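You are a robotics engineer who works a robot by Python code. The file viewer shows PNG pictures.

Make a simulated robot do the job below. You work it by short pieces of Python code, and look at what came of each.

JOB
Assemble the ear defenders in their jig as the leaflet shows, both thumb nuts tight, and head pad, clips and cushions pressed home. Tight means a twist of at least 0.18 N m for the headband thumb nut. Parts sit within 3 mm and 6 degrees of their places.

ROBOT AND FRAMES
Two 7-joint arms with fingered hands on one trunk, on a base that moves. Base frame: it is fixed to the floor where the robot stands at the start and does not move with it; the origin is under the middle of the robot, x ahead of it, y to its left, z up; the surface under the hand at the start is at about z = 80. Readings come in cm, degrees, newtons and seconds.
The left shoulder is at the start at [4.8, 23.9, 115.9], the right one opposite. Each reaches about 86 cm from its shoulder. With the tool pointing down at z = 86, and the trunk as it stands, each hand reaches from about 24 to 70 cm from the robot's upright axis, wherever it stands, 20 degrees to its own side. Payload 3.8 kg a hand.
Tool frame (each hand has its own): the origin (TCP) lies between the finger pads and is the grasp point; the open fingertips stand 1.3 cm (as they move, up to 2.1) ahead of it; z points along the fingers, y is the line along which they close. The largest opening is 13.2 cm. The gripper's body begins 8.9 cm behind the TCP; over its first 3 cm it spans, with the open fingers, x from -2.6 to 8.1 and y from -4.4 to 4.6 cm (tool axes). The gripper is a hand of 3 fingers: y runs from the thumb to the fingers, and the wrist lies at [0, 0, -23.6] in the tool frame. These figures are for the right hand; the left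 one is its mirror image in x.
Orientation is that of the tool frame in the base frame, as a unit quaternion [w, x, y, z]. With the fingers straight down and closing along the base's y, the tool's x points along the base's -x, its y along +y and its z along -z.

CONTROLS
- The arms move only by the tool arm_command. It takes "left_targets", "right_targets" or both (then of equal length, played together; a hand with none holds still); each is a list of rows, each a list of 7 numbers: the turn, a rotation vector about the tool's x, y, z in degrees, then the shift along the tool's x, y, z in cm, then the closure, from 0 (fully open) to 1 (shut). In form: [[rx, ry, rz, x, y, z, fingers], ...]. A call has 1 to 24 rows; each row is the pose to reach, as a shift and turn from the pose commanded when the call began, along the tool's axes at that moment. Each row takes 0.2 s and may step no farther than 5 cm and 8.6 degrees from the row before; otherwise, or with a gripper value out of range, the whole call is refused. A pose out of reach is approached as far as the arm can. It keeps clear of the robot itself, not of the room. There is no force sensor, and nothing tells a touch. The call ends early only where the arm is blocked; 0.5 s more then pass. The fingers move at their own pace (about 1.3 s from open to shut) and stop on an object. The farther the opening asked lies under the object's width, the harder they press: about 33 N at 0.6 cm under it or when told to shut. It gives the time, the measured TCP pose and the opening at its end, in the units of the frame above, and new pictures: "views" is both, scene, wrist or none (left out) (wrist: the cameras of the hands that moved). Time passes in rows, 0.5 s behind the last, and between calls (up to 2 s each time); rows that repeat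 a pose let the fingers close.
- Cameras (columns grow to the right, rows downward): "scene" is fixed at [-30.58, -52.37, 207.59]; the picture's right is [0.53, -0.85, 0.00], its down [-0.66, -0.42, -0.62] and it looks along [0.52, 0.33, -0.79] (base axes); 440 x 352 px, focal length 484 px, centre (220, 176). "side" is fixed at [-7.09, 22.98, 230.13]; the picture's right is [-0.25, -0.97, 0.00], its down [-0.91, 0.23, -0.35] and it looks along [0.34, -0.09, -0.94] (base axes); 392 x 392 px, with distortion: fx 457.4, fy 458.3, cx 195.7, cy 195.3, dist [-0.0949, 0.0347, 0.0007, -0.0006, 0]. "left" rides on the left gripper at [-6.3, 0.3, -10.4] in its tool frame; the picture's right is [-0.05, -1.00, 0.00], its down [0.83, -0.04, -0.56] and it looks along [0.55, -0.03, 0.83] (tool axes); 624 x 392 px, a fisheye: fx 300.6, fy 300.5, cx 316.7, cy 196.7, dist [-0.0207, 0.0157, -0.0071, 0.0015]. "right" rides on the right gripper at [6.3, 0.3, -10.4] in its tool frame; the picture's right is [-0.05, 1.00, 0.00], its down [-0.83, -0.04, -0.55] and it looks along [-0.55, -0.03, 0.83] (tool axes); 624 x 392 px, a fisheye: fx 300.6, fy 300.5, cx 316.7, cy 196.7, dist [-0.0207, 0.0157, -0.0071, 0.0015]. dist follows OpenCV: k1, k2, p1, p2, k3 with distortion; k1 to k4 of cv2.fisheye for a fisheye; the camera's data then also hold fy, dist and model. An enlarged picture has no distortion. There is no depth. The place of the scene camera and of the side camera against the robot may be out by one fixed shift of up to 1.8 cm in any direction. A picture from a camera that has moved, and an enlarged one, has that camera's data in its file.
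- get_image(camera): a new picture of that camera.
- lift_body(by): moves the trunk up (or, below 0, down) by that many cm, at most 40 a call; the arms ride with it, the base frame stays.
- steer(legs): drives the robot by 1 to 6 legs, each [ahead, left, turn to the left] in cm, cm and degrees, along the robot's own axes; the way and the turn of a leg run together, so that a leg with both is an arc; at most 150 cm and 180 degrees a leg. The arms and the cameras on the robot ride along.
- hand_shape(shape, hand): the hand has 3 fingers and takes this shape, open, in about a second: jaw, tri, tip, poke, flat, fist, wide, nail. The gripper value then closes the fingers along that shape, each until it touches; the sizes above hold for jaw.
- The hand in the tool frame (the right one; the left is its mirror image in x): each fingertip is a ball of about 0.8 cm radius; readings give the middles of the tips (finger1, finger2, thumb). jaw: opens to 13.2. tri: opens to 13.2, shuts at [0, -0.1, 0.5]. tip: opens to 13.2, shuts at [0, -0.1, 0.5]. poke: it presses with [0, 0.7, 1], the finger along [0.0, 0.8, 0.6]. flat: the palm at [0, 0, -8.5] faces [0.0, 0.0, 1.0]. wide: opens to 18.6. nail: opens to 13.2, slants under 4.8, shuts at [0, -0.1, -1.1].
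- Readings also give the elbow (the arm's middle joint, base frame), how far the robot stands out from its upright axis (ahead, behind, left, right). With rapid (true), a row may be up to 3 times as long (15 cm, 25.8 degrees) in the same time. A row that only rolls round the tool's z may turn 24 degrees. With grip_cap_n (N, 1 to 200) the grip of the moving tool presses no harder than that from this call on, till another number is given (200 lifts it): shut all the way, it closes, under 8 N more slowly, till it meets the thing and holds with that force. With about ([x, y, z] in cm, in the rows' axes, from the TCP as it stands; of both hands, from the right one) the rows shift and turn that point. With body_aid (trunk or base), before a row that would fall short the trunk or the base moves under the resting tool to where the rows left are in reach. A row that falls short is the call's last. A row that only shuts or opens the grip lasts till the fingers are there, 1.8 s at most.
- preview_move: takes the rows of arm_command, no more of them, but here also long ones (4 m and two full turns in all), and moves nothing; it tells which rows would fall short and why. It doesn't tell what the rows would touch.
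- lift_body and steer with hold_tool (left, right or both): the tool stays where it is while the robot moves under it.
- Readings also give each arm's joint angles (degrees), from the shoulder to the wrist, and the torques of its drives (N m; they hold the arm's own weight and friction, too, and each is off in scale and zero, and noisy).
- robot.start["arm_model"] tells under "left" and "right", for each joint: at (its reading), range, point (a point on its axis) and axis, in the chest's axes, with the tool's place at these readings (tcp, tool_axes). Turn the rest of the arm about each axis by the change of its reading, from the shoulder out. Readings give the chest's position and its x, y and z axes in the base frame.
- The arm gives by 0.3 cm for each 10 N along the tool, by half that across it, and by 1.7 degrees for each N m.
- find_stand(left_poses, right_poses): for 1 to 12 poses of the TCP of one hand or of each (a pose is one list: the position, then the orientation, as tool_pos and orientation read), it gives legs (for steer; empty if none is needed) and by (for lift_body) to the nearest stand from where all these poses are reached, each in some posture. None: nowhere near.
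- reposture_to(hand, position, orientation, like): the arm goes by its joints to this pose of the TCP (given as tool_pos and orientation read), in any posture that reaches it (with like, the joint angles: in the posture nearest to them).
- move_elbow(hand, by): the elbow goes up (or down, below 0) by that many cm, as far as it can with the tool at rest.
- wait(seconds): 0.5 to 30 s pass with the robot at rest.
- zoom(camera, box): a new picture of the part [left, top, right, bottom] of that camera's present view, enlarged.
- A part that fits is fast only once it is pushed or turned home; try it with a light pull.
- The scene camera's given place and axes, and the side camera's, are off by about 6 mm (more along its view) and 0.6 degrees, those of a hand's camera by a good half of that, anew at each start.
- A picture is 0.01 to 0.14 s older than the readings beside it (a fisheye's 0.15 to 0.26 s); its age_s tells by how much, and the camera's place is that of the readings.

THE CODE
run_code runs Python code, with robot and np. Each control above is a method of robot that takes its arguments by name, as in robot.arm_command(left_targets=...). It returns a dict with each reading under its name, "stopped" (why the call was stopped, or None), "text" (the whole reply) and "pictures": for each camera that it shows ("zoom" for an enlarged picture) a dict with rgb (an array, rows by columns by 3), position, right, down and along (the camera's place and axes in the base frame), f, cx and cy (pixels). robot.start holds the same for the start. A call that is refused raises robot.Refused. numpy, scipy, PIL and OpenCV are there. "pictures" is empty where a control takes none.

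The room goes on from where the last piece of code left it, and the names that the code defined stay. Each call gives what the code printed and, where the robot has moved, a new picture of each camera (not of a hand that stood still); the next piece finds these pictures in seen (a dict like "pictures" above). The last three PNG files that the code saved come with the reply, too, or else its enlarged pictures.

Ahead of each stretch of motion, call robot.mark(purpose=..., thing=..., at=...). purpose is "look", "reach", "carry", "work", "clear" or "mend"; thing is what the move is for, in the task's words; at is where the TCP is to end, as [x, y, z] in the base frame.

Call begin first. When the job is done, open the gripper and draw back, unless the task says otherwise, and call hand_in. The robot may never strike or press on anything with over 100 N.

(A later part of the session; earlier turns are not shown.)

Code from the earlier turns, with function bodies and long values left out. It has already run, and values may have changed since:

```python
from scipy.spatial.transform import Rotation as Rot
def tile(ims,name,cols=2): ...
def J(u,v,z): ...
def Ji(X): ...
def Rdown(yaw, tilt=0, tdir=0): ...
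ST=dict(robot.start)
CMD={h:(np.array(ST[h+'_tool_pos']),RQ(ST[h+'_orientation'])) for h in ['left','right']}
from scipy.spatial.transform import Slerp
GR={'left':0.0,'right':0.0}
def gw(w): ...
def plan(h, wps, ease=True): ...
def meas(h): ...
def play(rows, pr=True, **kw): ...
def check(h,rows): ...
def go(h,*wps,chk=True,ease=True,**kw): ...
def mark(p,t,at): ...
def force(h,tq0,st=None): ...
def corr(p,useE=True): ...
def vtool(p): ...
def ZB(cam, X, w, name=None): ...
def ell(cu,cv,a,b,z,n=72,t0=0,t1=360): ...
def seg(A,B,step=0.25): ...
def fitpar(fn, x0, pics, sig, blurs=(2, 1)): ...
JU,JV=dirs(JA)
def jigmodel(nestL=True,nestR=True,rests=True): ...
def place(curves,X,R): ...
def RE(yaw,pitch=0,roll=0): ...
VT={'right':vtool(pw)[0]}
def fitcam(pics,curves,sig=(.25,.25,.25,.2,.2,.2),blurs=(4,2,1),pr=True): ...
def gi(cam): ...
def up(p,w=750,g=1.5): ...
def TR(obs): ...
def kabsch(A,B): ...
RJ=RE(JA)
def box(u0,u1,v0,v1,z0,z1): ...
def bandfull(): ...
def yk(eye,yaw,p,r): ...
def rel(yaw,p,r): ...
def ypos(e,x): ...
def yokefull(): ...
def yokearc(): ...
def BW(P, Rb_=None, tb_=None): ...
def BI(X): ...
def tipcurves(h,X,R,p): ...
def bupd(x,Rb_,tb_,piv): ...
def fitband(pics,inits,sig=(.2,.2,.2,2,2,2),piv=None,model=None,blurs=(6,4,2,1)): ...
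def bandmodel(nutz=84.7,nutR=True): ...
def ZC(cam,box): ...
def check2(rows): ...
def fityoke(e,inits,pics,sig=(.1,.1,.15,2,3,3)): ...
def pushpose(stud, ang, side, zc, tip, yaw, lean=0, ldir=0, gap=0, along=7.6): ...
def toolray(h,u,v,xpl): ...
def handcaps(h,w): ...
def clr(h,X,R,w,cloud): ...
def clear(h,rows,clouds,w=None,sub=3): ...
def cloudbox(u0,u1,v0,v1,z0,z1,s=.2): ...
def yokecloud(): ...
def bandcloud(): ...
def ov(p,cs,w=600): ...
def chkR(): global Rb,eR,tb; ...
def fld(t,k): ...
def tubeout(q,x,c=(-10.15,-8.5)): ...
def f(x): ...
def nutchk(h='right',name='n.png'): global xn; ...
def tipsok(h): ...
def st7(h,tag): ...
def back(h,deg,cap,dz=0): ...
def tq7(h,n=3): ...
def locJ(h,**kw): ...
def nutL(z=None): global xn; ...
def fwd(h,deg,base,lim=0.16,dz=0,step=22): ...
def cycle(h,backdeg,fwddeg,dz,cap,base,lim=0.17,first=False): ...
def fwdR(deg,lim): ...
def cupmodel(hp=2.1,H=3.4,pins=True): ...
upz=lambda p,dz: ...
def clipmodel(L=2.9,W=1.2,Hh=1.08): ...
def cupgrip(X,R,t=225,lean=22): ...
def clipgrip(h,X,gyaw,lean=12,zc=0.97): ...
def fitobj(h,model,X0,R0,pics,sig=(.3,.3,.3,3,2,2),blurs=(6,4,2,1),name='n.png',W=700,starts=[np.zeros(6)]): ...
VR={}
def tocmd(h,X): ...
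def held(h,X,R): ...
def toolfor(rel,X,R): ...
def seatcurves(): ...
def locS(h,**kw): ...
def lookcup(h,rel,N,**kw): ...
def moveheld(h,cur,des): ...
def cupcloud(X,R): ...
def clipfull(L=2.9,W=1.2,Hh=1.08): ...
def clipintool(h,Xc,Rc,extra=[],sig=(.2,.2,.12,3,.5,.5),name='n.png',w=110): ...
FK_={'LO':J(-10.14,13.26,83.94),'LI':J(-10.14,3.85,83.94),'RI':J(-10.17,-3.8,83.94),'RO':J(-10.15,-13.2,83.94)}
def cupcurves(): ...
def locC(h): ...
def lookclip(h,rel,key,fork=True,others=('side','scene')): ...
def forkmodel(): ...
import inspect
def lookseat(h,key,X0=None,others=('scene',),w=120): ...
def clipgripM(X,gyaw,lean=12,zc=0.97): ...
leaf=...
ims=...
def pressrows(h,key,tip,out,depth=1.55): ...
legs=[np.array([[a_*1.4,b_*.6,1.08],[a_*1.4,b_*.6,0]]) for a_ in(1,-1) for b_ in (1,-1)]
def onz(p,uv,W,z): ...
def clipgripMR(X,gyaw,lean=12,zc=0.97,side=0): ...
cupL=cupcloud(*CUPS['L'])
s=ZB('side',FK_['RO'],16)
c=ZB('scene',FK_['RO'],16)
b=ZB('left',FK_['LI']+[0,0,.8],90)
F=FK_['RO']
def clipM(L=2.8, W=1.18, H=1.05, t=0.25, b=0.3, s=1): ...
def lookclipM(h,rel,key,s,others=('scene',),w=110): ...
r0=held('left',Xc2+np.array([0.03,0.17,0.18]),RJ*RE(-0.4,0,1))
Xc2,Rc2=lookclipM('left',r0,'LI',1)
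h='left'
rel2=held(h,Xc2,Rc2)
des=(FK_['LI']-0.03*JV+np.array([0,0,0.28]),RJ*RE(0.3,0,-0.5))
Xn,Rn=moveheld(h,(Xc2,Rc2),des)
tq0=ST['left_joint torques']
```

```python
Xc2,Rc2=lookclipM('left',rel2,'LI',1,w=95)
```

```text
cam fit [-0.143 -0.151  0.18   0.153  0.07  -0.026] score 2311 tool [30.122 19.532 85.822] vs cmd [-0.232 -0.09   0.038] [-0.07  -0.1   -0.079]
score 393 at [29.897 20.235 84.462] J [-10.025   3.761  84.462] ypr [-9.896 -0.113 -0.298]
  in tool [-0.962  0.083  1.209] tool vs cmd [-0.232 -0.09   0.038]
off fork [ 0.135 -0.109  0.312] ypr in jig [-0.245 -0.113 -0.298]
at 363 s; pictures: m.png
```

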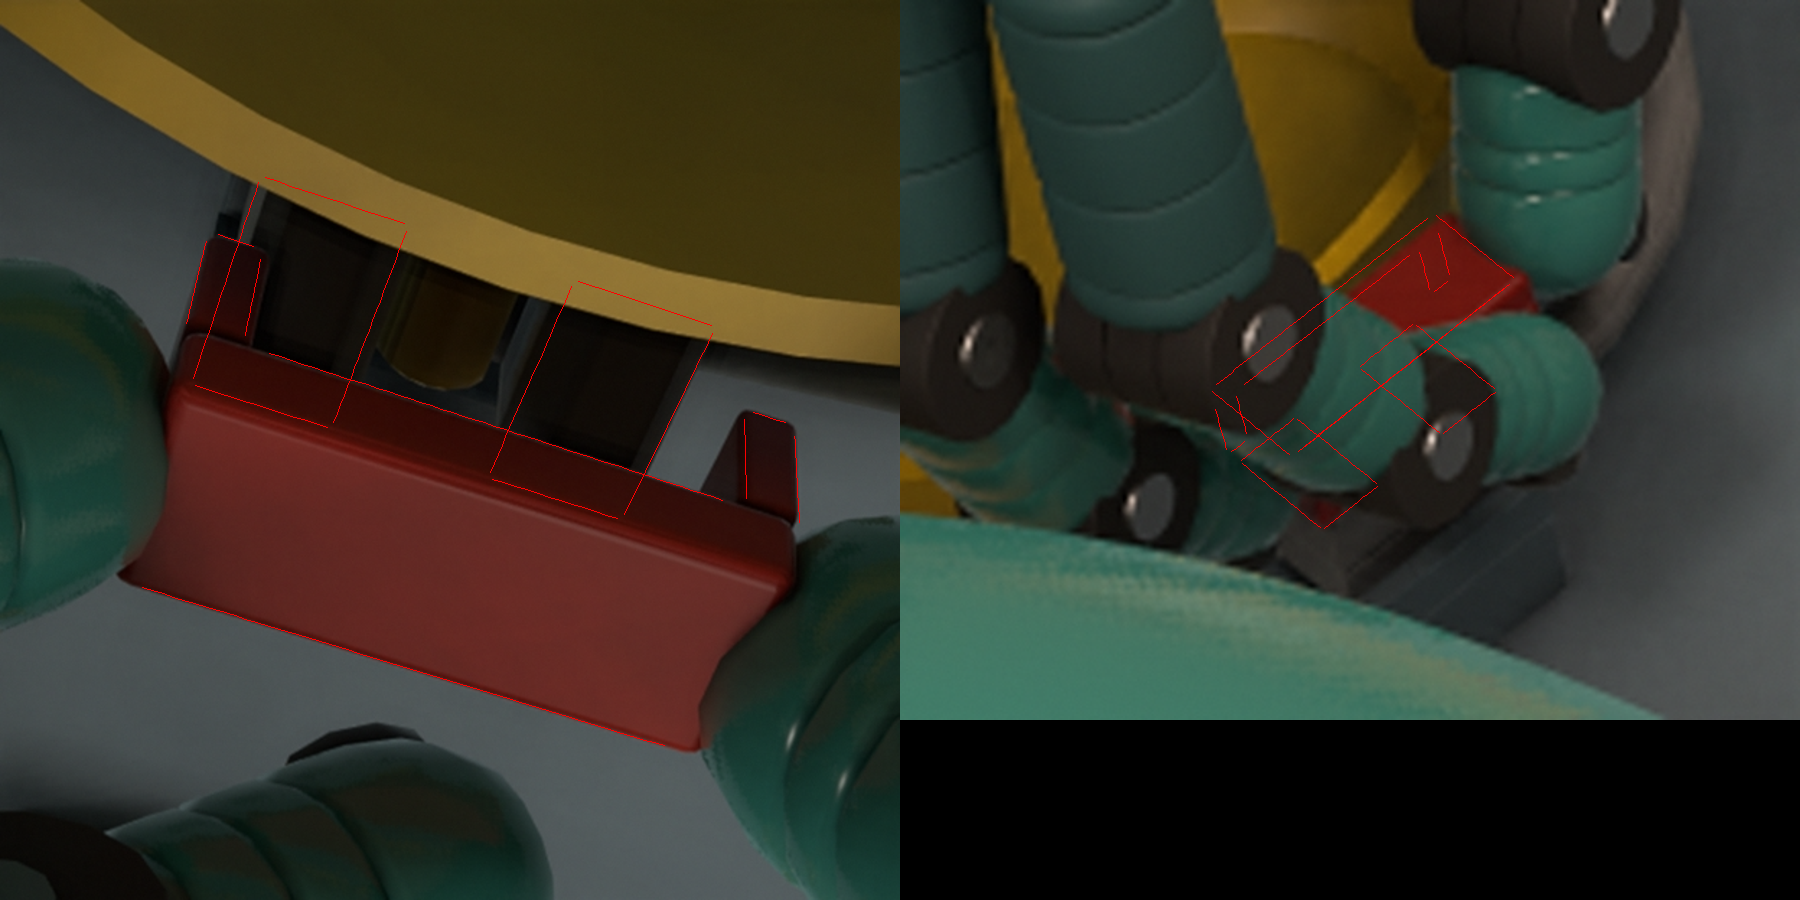

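```python
h='left'; X0,R0=CMD[h]; tq0=ST['left_joint torques']
X1=X0-0.125*JU+0.09*JV+[0,0,-0.06]
r=go(h,(X1,None,None,0.09,0),(X1+[0,0,-0.8],None,None,0.22,0),ease=False); print(force(h,tq0))
```

```text
6 rows; every row is in reach
t=364.1 left at [30.3  19.75 85.03] d=[0.055 0.019 0.106] dR=[-0.359  0.009 -0.087] w=1.47 elbow=[17.57, 49.03, 118.27] v=30.1
   q=[70.7, 91.2, -72.7, 139.5, -95.6, 61.7, 72.2] tq=[6.78, 6.56, 5.26, 0.73, 0.04, -0.2, -0.12]
   tips=[[-1.2, 2.15, 0.47], [1.3, 0.35, 0.43], [0.01, -1.89, 0.45]]
[-0.601  0.997  3.553 -0.017  0.046 -0.066]
at 364 s; pictures: scene, left, side
```

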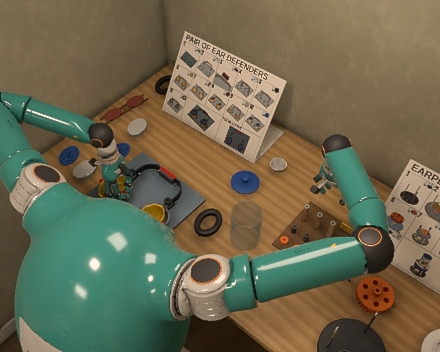

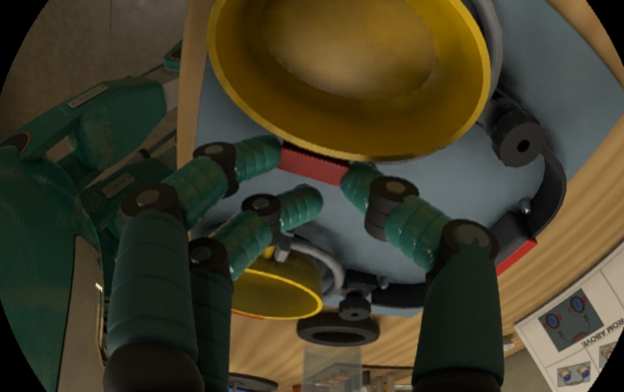

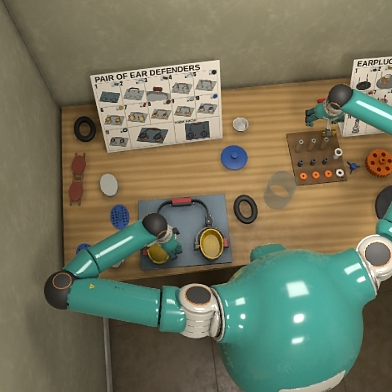

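```python
Xc2,Rc2=lookclipM('left',rel2,'LI',1,w=95); print(VT['left'],CMD['left'][0])
```

```text
cam fit [ 0.007 -0.153  0.149 -0.166  0.018  0.279] score 1948 tool [30.24  19.785 84.936] vs cmd [-0.005  0.054  0.013] [-0.337 -0.293 -0.339]
score 311 at [30.032 20.421 83.474] J [-9.923  3.967 83.474] ypr [-8.851 -1.41   1.448]
  in tool [-0.919  0.077  1.317] tool vs cmd [-0.005  0.054  0.013]
off fork [ 0.237  0.097 -0.676] ypr in jig [ 0.8   -1.41   1.448]
[30.24  19.785 84.936] [30.245 19.731 84.924]
at 364 s; pictures: m.png
```

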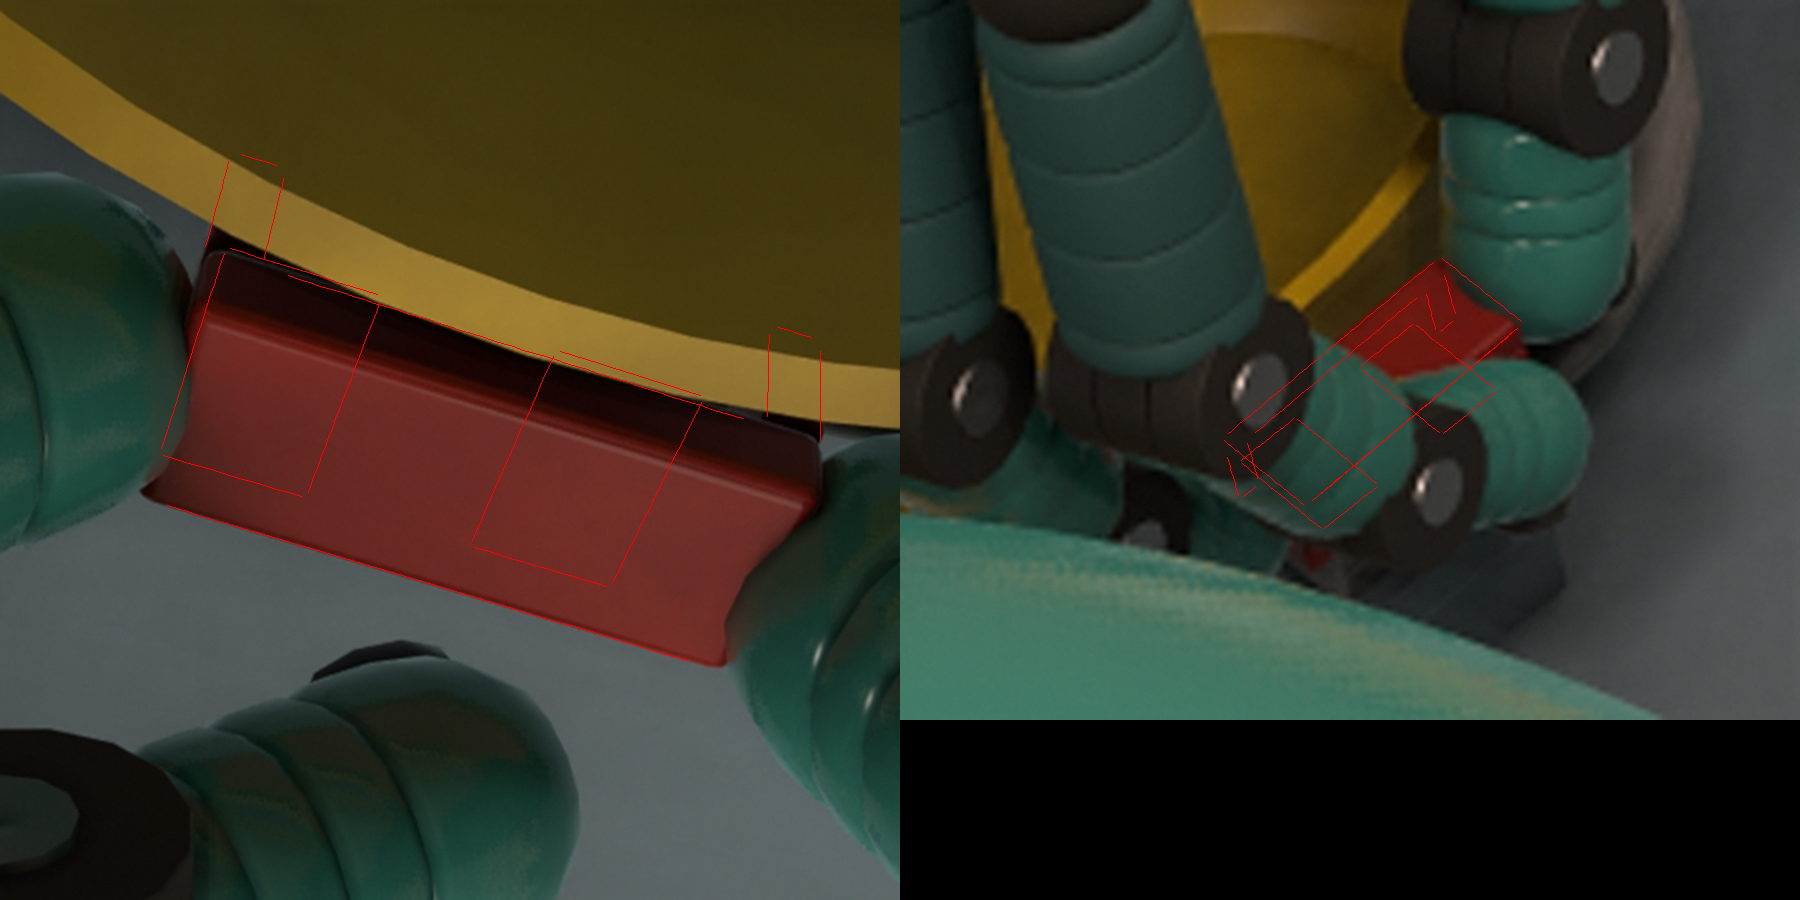

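```python
h='left'; X0,R0=CMD[h]; Xneu=X0.copy(); tq0=ST['left_joint torques']
cA=ZB('scene',FK_['LI']+[0,0,.3],20); sA=ZB('side',J(-9,6,84),40)
ax=R0.apply([0,0,1]); d=0.5*ax+0.5*np.array([0,0,-1.])
mark('work','press clip 2 home',X0-[0,0,0.2])
rows=[(X0+d*k,R0,1.0) for k in (0.02,0.1,0.3,0.55,0.8,1.0)]
r=play({h:rows},grip_cap_n=24); print(force(h,tq0))
```

```text
t=365.8 left at [30.43 19.73 84.62] d=[0.195 0.092 0.687] dR=[-0.026 -0.132 -0.077] w=1.57 elbow=[17.69, 49.14, 118.0] v=30.2
   q=[70.2, 90.4, -72.8, 139.1, -96.9, 61.8, 72.9] tq=[3.68, 5.05, 1.64, 1.43, 0.42, -0.14, -0.13]
   tips=[[-1.24, 2.3, 0.47], [1.16, -0.71, -0.11], [-0.02, -1.53, 0.23]]
[ 2.34   2.249 11.471  0.079  0.065 -0.006]
at 366 s; pictures: scene, left, side, 2092_zoom.png, 2094_zoom.png
```

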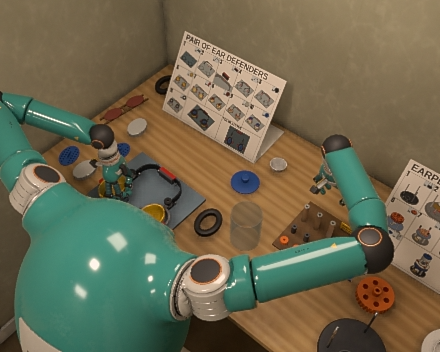

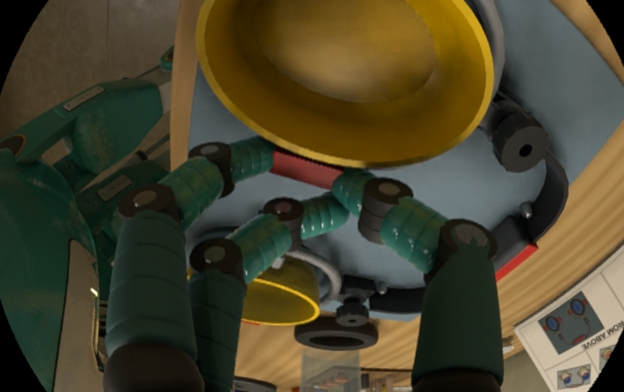

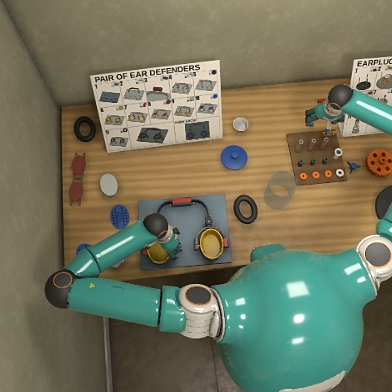

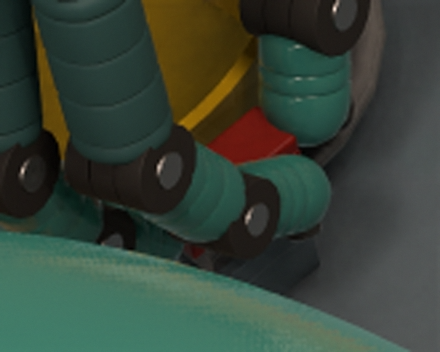

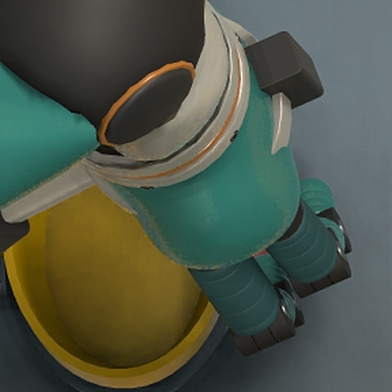

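```python
cB=ZB('scene',FK_['LI']+[0,0,.3],20); b=ZB('left',FK_['LI']+[0,0,.3],110); tile([up(cA,650),up(cB,650),up(b,650)],'n.png',3)
```

```text
at 366 s; pictures: n.png
```

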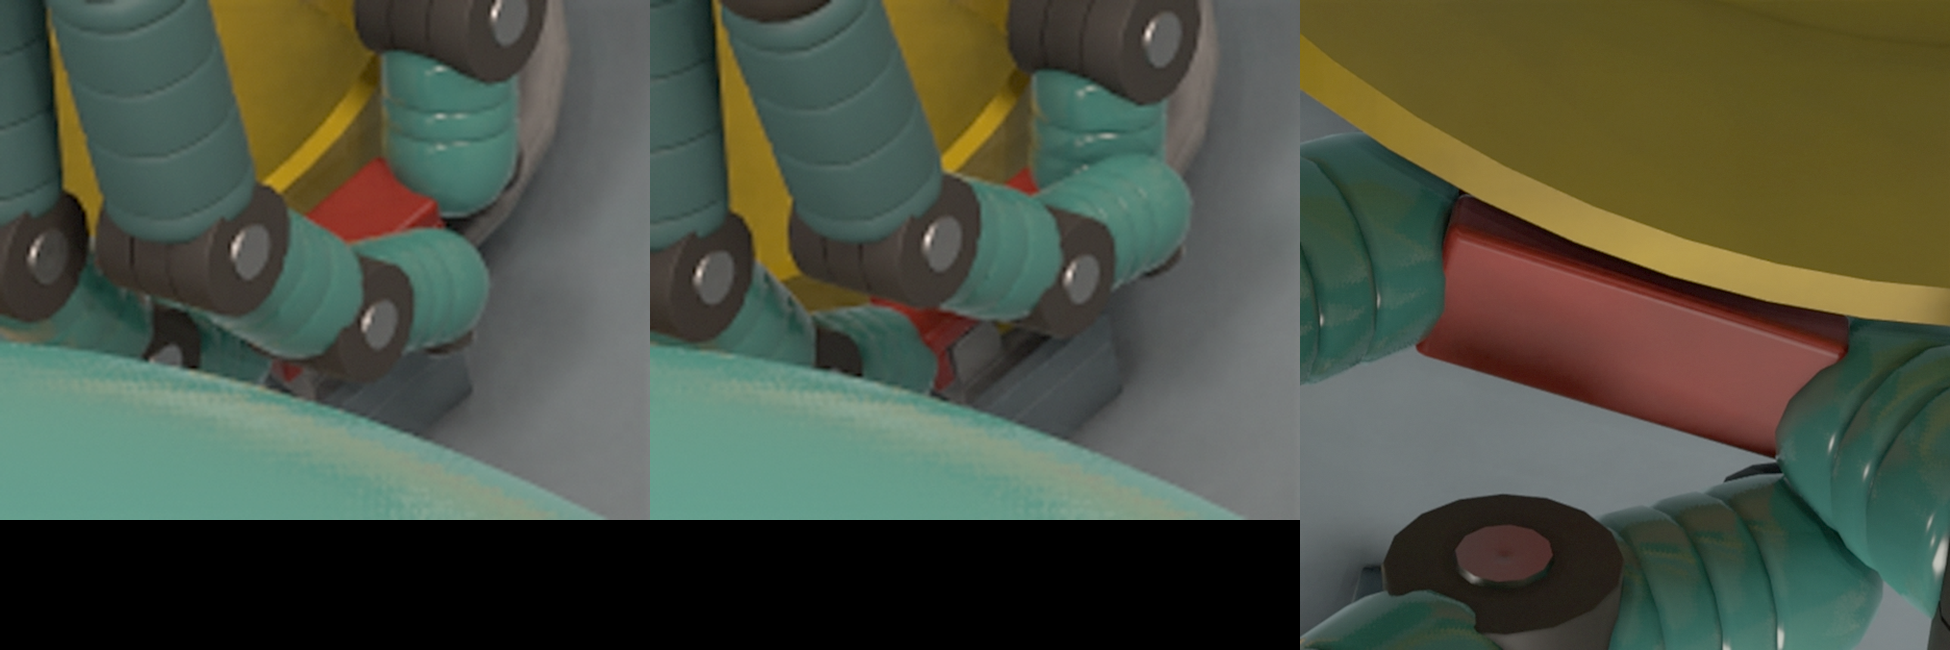

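```python
h='left'
r=play({h:[(Xneu+d*k,R0,1.0) for k in (1.2,1.42)]}); print(force(h,tq0))
```

```text
t=366.5 left at [30.59 19.75 84.38] d=[0.359 0.151 0.864] dR=[ 0.004 -0.615 -0.032] w=1.61 elbow=[17.66, 48.93, 117.86] v=30.0
   q=[70.0, 90.3, -72.7, 139.0, -97.5, 61.6, 73.0] tq=[0.87, 2.8, -1.46, 0.98, 0.51, 0.11, -0.1]
   tips=[[-1.17, 2.36, 0.46], [1.16, -0.71, -0.11], [0.04, -1.4, 0.21]]
[ 2.619  4.471 23.989 -0.056 -0.035 -0.01 ]
at 367 s; pictures: scene, side
```

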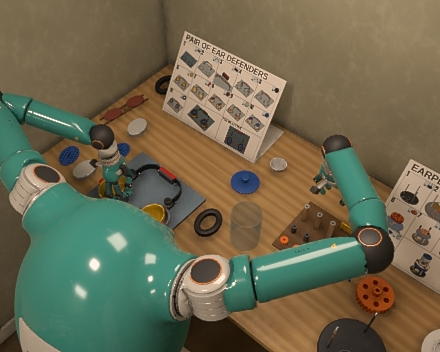

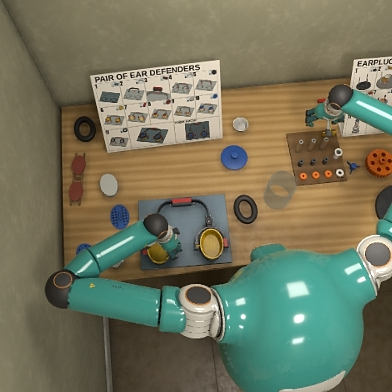

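```python
h='left'; cA=ZB('scene',FK_['LI']+[0,0,.3],20); cA2=ZB('scene',J(-8,8.5,84),44)
Xq=np.array([30.42,19.72,85.1]); Xs=CMD[h][0].copy()
mark('work','try clip 2 with a light pull',Xq)
r=play({h:[(Xs+(Xq-Xs)*k,R0,1.0) for k in (0.3,0.6,0.8,0.92,1.0)]}); print(force(h,tq0))
```

```text
t=367.8 left at [30.46 19.86 85.31] d=[0.04 0.14 0.21] dR=[-0.037  0.029 -0.092] w=1.46 elbow=[17.35, 48.86, 118.26] v=29.9
   q=[70.7, 90.9, -71.9, 139.2, -95.1, 62.5, 72.2] tq=[7.77, 7.36, 5.66, 0.8, 0.16, -0.09, -0.19]
   tips=[[-1.17, 2.37, 0.59], [1.19, -0.33, 0.04], [0.02, -1.45, 0.25]]
[ 0.497 -1.297 -4.238  0.067 -0.035  0.07 ]
at 368 s; pictures: scene, left, side, 2104_zoom.png, 2106_zoom.png
```

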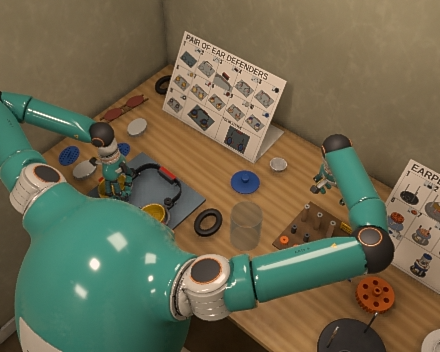

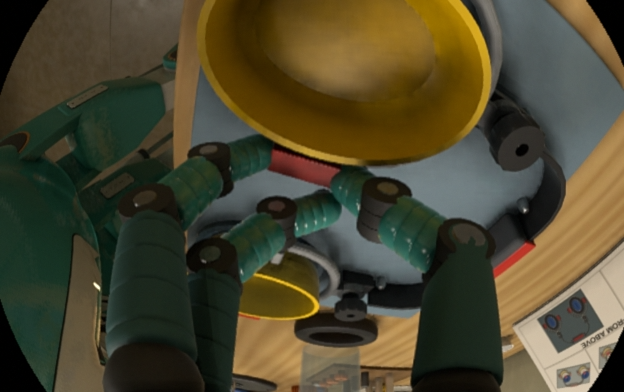

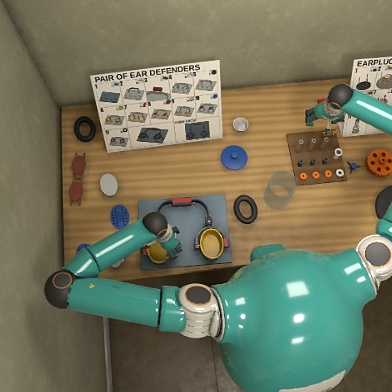

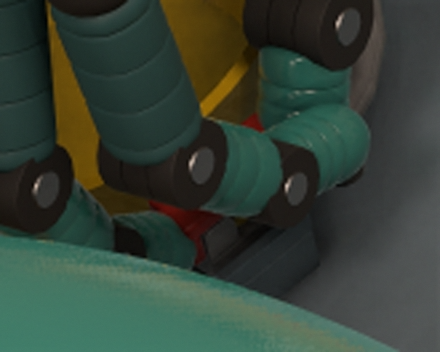

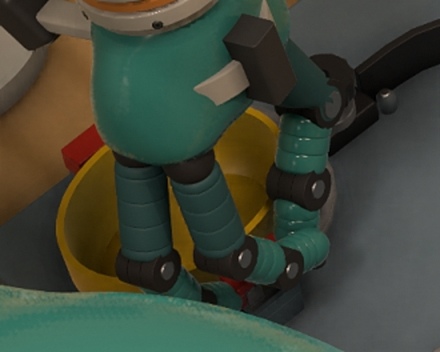

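```python
cB=ZB('scene',FK_['LI']+[0,0,.3],20); cB2=ZB('scene',J(-8,8.5,84),44); tile([up(cA,900),up(cB,900),up(cA2,900),up(cB2,900)],'n.png',2)
```

```text
at 368 s; pictures: n.png
```

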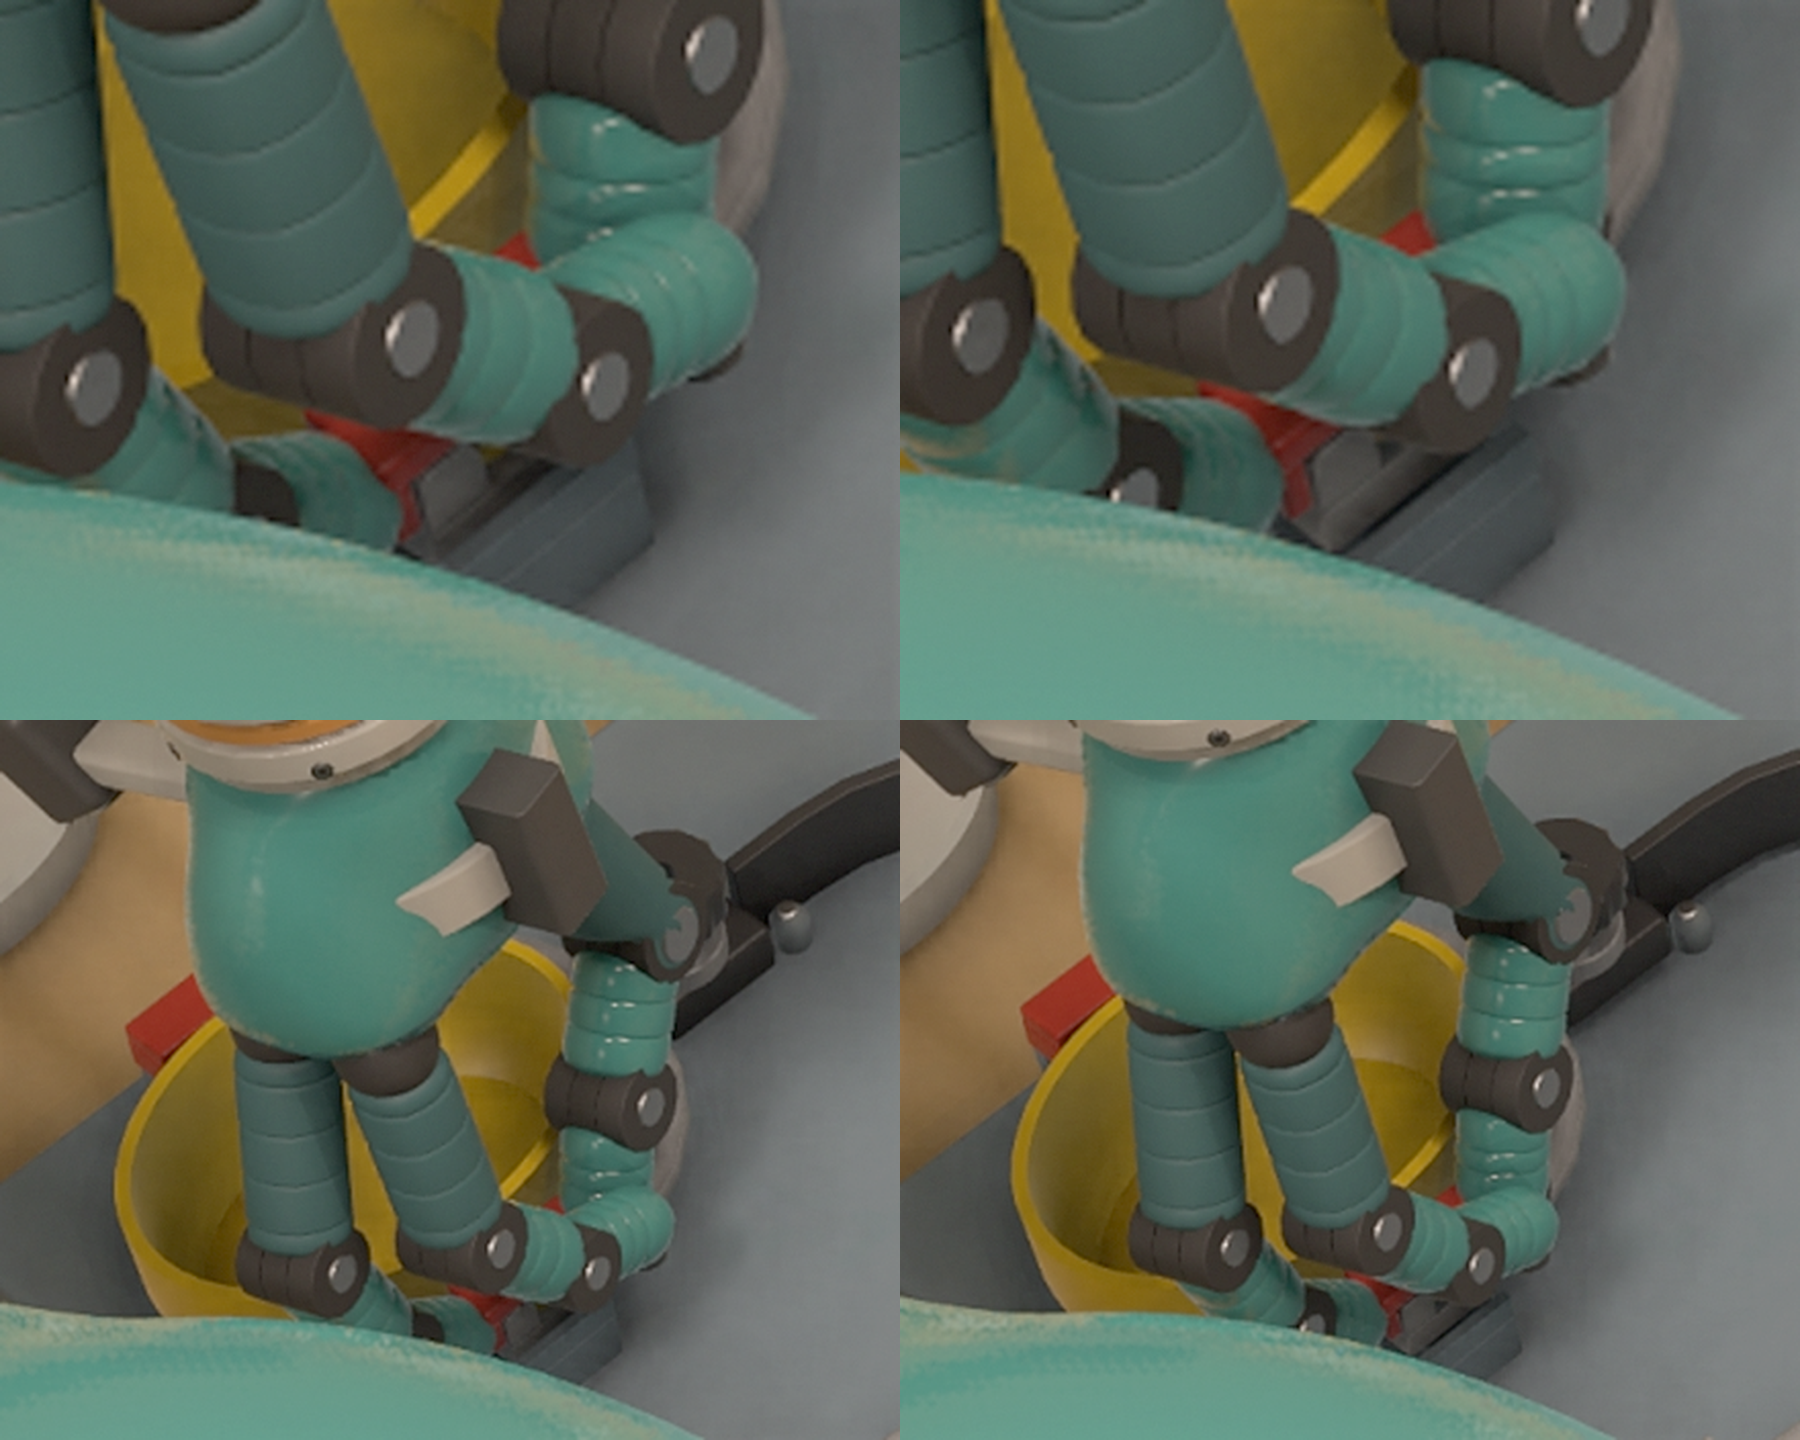

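```python
sD=ZB('side',[63.4,47.5,80.8],66); cD=ZB('scene',[63.4,47.5,80.8],56); s8=ZC('side',[140,100,166,126]); c8=ZC('scene',[196,84,226,112])
tile([up(sD,950,1.4),up(cD,950,1.4),up(s8,700,1.1),up(c8,800,1.1)],'n.png',2)
```

```text
at 368 s; pictures: n.png
```

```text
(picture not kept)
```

```python
sW=ZC('side',[0,10,110,120]); cW=ZC('scene',[125,0,205,70]); sF=ZC('side',[60,280,170,390])
tile([up(sW,650,1.6),up(cW,650,1.6),up(sF,650,1.8)],'n.png',3)
```

```text
at 368 s; pictures: n.png
```

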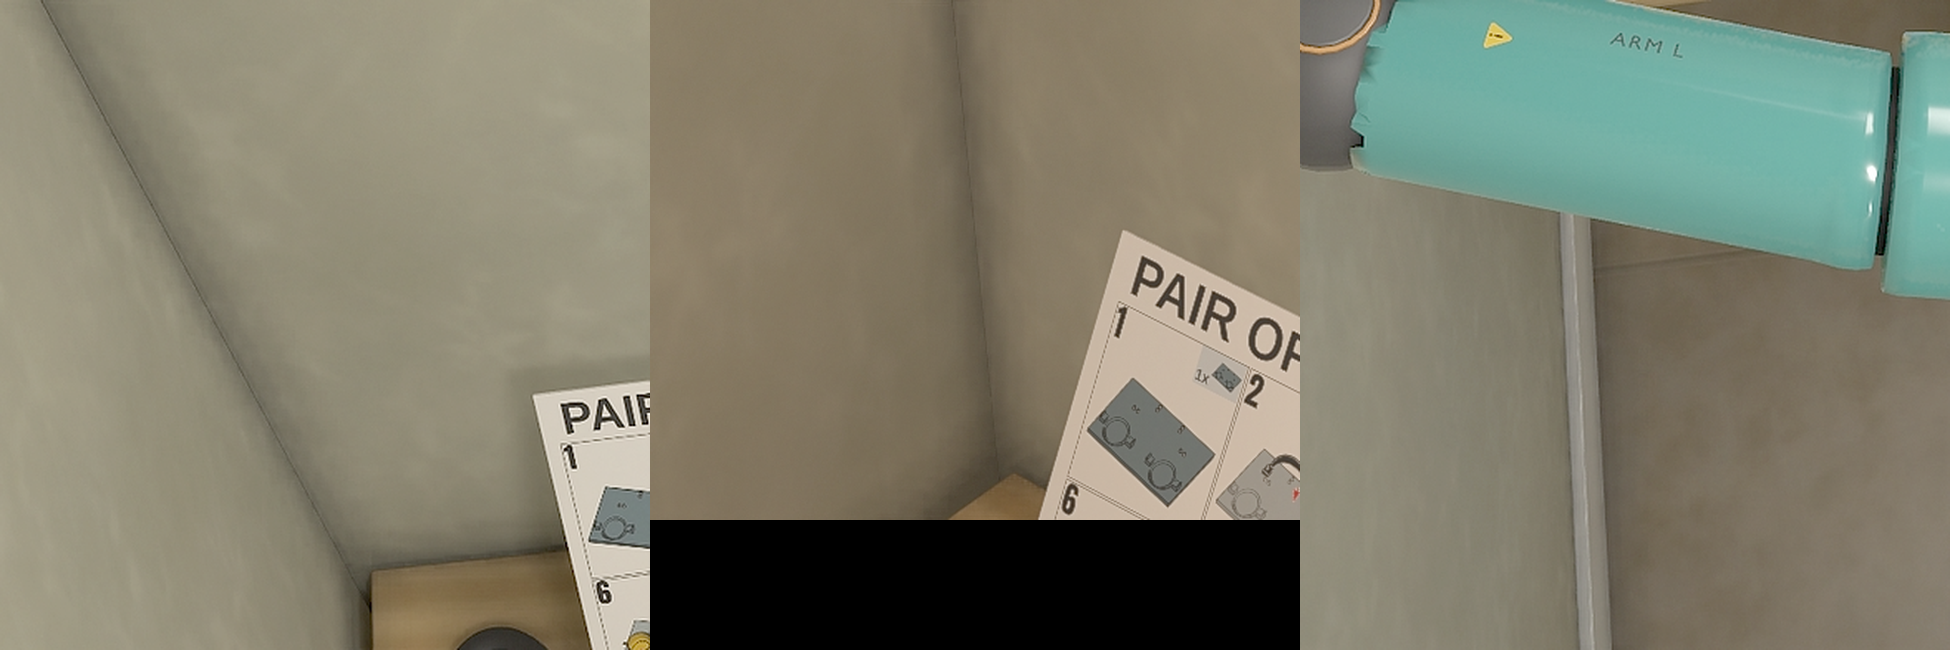

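```python
def ray(p,uv,W):
    q=corr(p); sc=p['rgb'].shape[1]/W; d=np.array(q['along'])+np.array(q['right'])*(uv[0]*sc-q['cx'])/q['f']+np.array(q['down'])*(uv[1]*sc-q['cy'])/q['f']; return q['position'],d/np.linalg.norm(d)
def plane(p,a,b,W): o,d1=ray(p,a,W); _,d2=ray(p,b,W); n=np.cross(d1,d2); n/=np.linalg.norm(n); return n,n@o
n1,k1=plane(sW,(42,0),(350,570),650); n2,k2=plane(cW,(953-650,0),(998-650,450),650)
for z in (80,100,120): print('corner',np.linalg.solve(np.array([n1,n2,[0,0,1]]),[k1,k2,z]))
Wc=np.linalg.solve(np.array([n1,n2,[0,0,1]]),[k1,k2,95])
tc,e=TR([(sW,(373,573),650),(cW,(1012-650,474),650)]); print('table corner',tc,e)
e1=onz(sD,(255,0),950,80.05); e2=onz(sD,(273,950),950,80.05); te=(e1-e2)/np.linalg.norm(e1-e2); print(e1,e2,np.degrees(np.arctan2(te[1],te[0])))
Wn=np.array([te[1],-te[0],0]); print('wall beyond the table edge',(e1-Wc)@Wn)
print('skirting',[( (onz(sF,(u-1300,v),650,z)-Wc)@Wn) for u,v,z in ((1590,215,0),(1611,645,0),(1560,215,8),(1579,645,8))])
DISC={}
for k,c0 in (('1',(58.5,48.8)),('2',(68.3,46.3))):
    def fn(x): return place([ell(0,0,x[4],x[5],0,120)],np.array(x[:3]),RE(x[3]))
    ps=[ZB('side',[*c0,80.8],32),ZB('scene',[*c0,80.8],26)]
    x=fitpar(fn,[*c0,80.85,-15,3.65,2.5],ps,(.3,.3,.2,3,.1,.1),blurs=(6,4,2,1)); DISC[k]=x; print(k,x,'to wall',(np.r_[x[:3]]-Wc)@Wn)
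    if k=='1': ims=[]
    ims+=[ov(p,fn(x),480) for p in ps]
tile(ims,'n.png',4)
```

```text
corner [95.023 50.379 80.   ]
corner [ 95.035  50.402 100.   ]
corner [ 95.046  50.425 120.   ]
table corner [94.142 48.844 80.048] [0.01, 0.01]
[78.388 51.051 80.05 ] [52.624 54.527 80.05 ] -7.68437020128311
wall beyond the table edge 1.5770462826718867
skirting [np.float64(1.169142715818815), np.float64(1.0995103485145143), np.float64(0.11528594530685396), np.float64(0.02245427531233872)]
1 [ 58.536  48.878  80.971 -10.966   3.681   2.656] to wall 6.384623931665057
2 [ 68.294  46.346  80.93  -11.337   3.68    2.651] to wall 7.589166387553464
at 368 s; pictures: n.png
```

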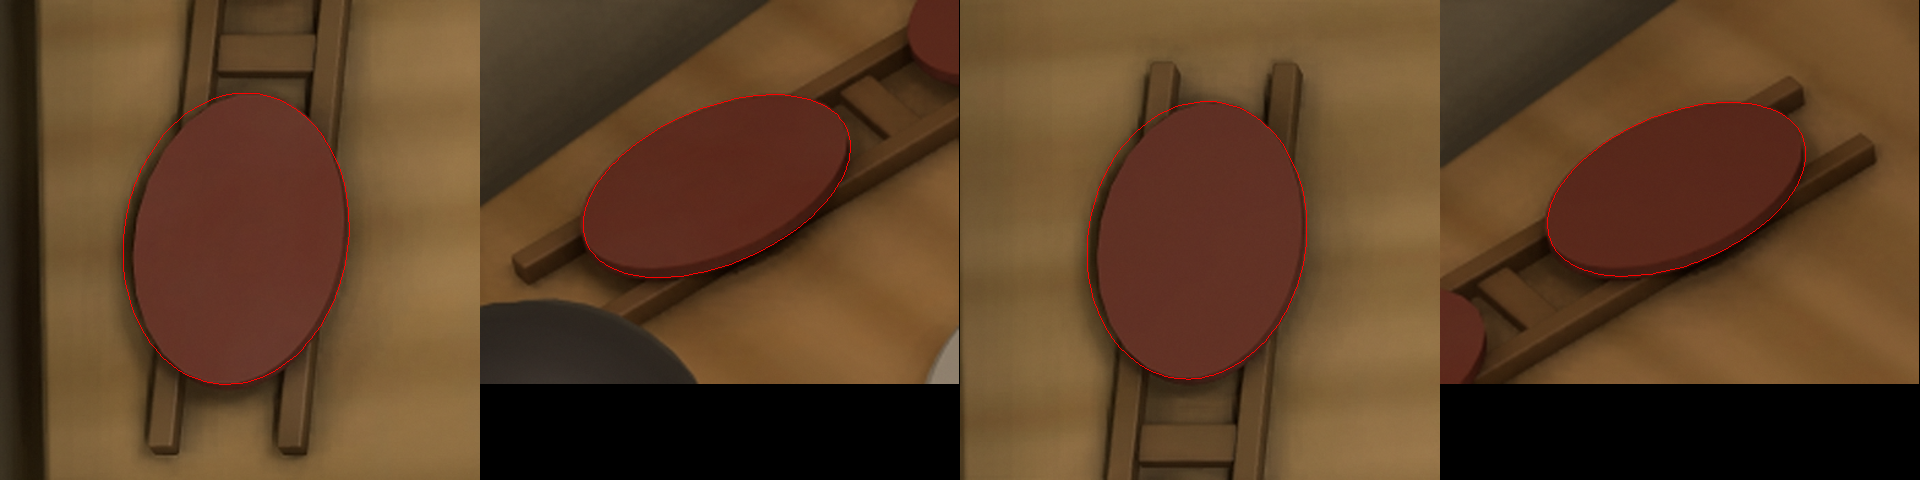

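```python
print({k:v for k,v in ST.items() if 'stand' in k or 'base' in k or 'chest' in k})
print('rail ends',TR([(sD,(578,123),950),(cD,(1742-950,243),950)]),TR([(sD,(458,123),950),(cD,(1677-950,191),950)]),TR([(sD,(382,862),950),(cD,(1090-950,531),950)]))
XL=meas('left')[0]; s=ZB('side',XL+[0,1,12],64); c=ZB('scene',XL+[0,1,12],60); tile([up(s,900),up(c,1000)],'n.png',2)
```

```text
{'stands out': [59.3, 28.0, 60.7, 55.1], 'chest position': [1.23, -4.76, 115.41], 'chest axes': [[0.9632, 0.0056, -0.2686], [-0.0058, 1.0, 0.0], [0.2686, 0.0015, 0.9633]]}
rail ends (array([72.451, 43.463, 80.78 ]), [0.01, 0.01]) (array([73.311, 46.448, 80.622]), [0.02, 0.02]) (array([53.961, 51.436, 80.775]), [0.05, 0.04])
at 368 s; pictures: n.png
```

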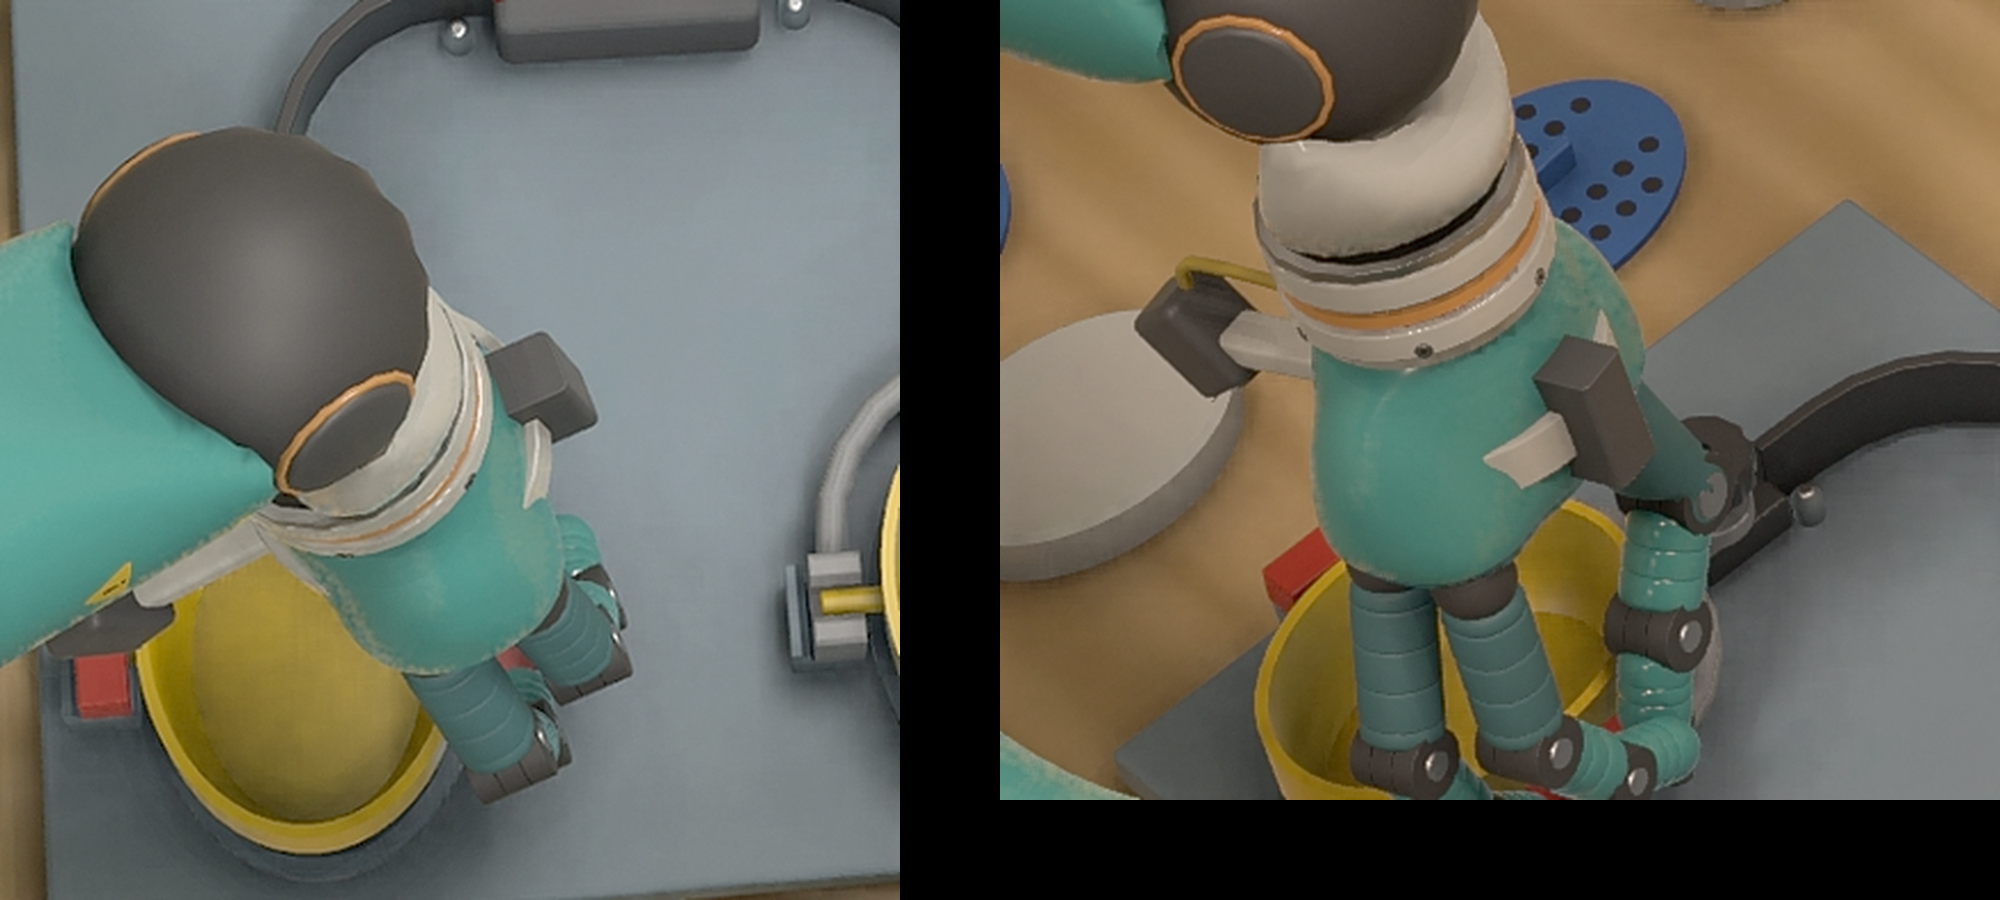

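```python
XL,RL=meas('left')
for a,b in (((540,332),(1616,345)),((572,378),(1588,393)),((598,418),(1622,488))):
    P,e=TR([(s,a,900),(c,(b[0]-1000,b[1]),1000)]); print(RL.inv().apply(P-XL),e)
_hc=handcaps
def handcaps(h,w):
    sx=1 if h=='right' else -1
    return _hc(h,w)+[(np.array([-sx*4.3,0,-11.8]),np.array([-sx*3.9,0,-13.8]),1.2)]
for k in DISC: DISC[k]=np.r_[DISC[k][:2]+[-0.02,-0.1],81.02,-14.5]
wallC=np.array([Wc-te*t+[0,0,z-95] for t in np.arange(5,80,0.7) for z in np.arange(80,112,0.7)])
def discgrip(X,yaw,off=0,z=1.42,tilt=0):
    R=RE(yaw)*Rdown(0,tilt,0); return np.array([X[0],X[1],80.05+z])-RE(yaw).apply([0,off,0]),R
Xd2,Rd2=discgrip(DISC['2'],-14.5); print(clr('left',Xd2,Rd2,6.2,wallC),clr('left',Xd2,Rd2,6.2,leaf))
X0,R0=CMD['left']; Xs=np.array([30.42,19.68,84.62]); g=gw(4.2)
sl=Slerp([0,1],Rot.concatenate([R0,Rd2]))
pre=Xd2+[-9,-1.2,6.5]
L1=[(X0+(Xs-X0)*k,R0,1.0) for k in (0.4,0.8,1.0)]+[(Xs,R0,g)]
sv=CMD['left'],GR['left']; CMD['left']=(Xs,R0); GR['left']=g
L2=plan('left',[(Xs+[0,-0.3,3.2],None,g,1.4,1.2),(Xs+[6,4,6.5],sl(0.25),gw(6.3),3,4),(pre,Rd2,None,4,0)])
clear('left',L2,{'wall':wallC,'cupL':cupL,'leaf':leaf},w=5); CMD['left'],GR['left']=sv
print(check('left',L1+L2))
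```

```text
[  4.065  -0.702 -13.404] [0.02, 0.03]
[  4.272   0.599 -13.319] [0.09, 0.09]
[  4.158   0.65  -10.38 ] [0.05, 0.05]
(np.float64(1.0042741533599697), 3) (np.float64(5.904862704582733), 10)
{'wall': (np.float64(3.67), 'cap', 3, 'row', 17.0), 'cupL': (np.float64(0.82), 'cap', 10, 'row', 0.3), 'leaf': (np.float64(14.28), 'cap', 16, 'row', 17.0)}
21 rows; every row is in reach
True
at 368 s; pictures: scene, side
```

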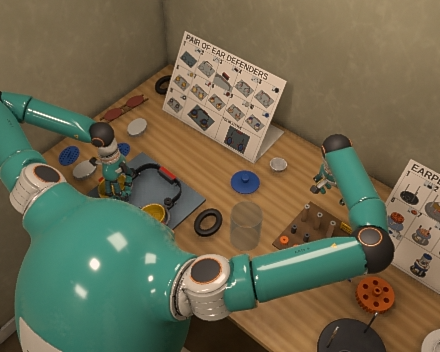

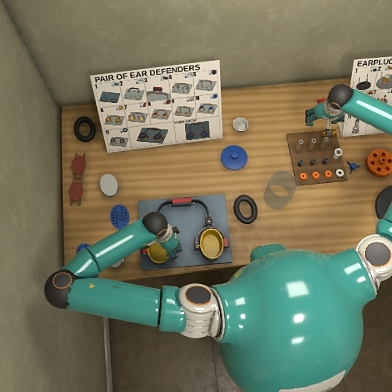

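```python
mark('clear','clip 2',Xs+[0,-0.3,3.2]); r=play({'left':L1},pr=False)
mark('reach','disc 2',Xd2); r=play({'left':L2})
```

```text
t=373.5 left at [59.25 45.14 87.97] d=[-0.024  0.094  0.   ] dR=[-0.114  0.014 -0.318] w=6.21 elbow=[30.02, 40.48, 114.03] v=23.7
   q=[84.2, 64.2, -68.1, 43.0, -87.4, 84.6, -108.3] tq=[14.38, 8.97, 4.45, -0.18, -0.07, -0.12, -0.12]
   tips=[[-1.22, 3.85, 0.47], [1.27, 3.88, 0.58], [-0.07, -3.95, 0.45]]
at 374 s; pictures: scene, left, side
```

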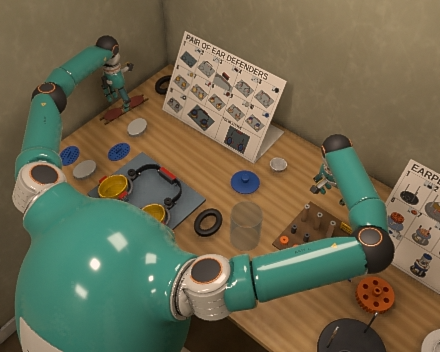

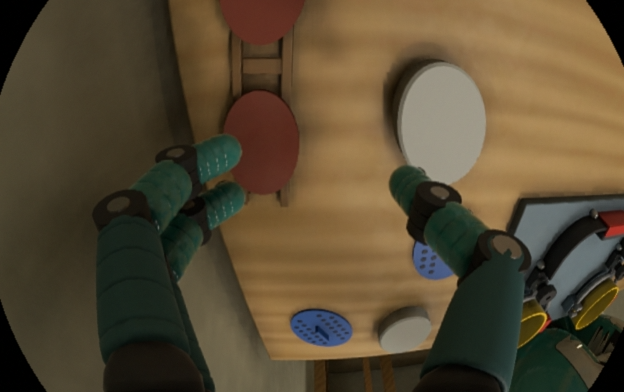

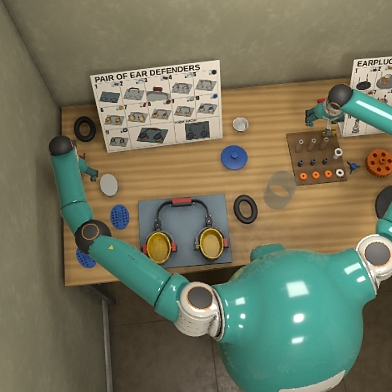

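```python
s=ZB('side',J(-8,0,84),90); c=ZB('scene',J(-8,7,84),50)
cl=[c_ for k in ('LO','LI','RO') for c_ in place(clipfull(2.8)+legs,FK_[k]-[0,0,0.73],RJ)]
tile([ov(q,jigmodel(nestL=False,nestR=False)+cupcurves()+cl,980) for q in (s,c)],'n.png',2)
```

```text
at 374 s; pictures: n.png
```

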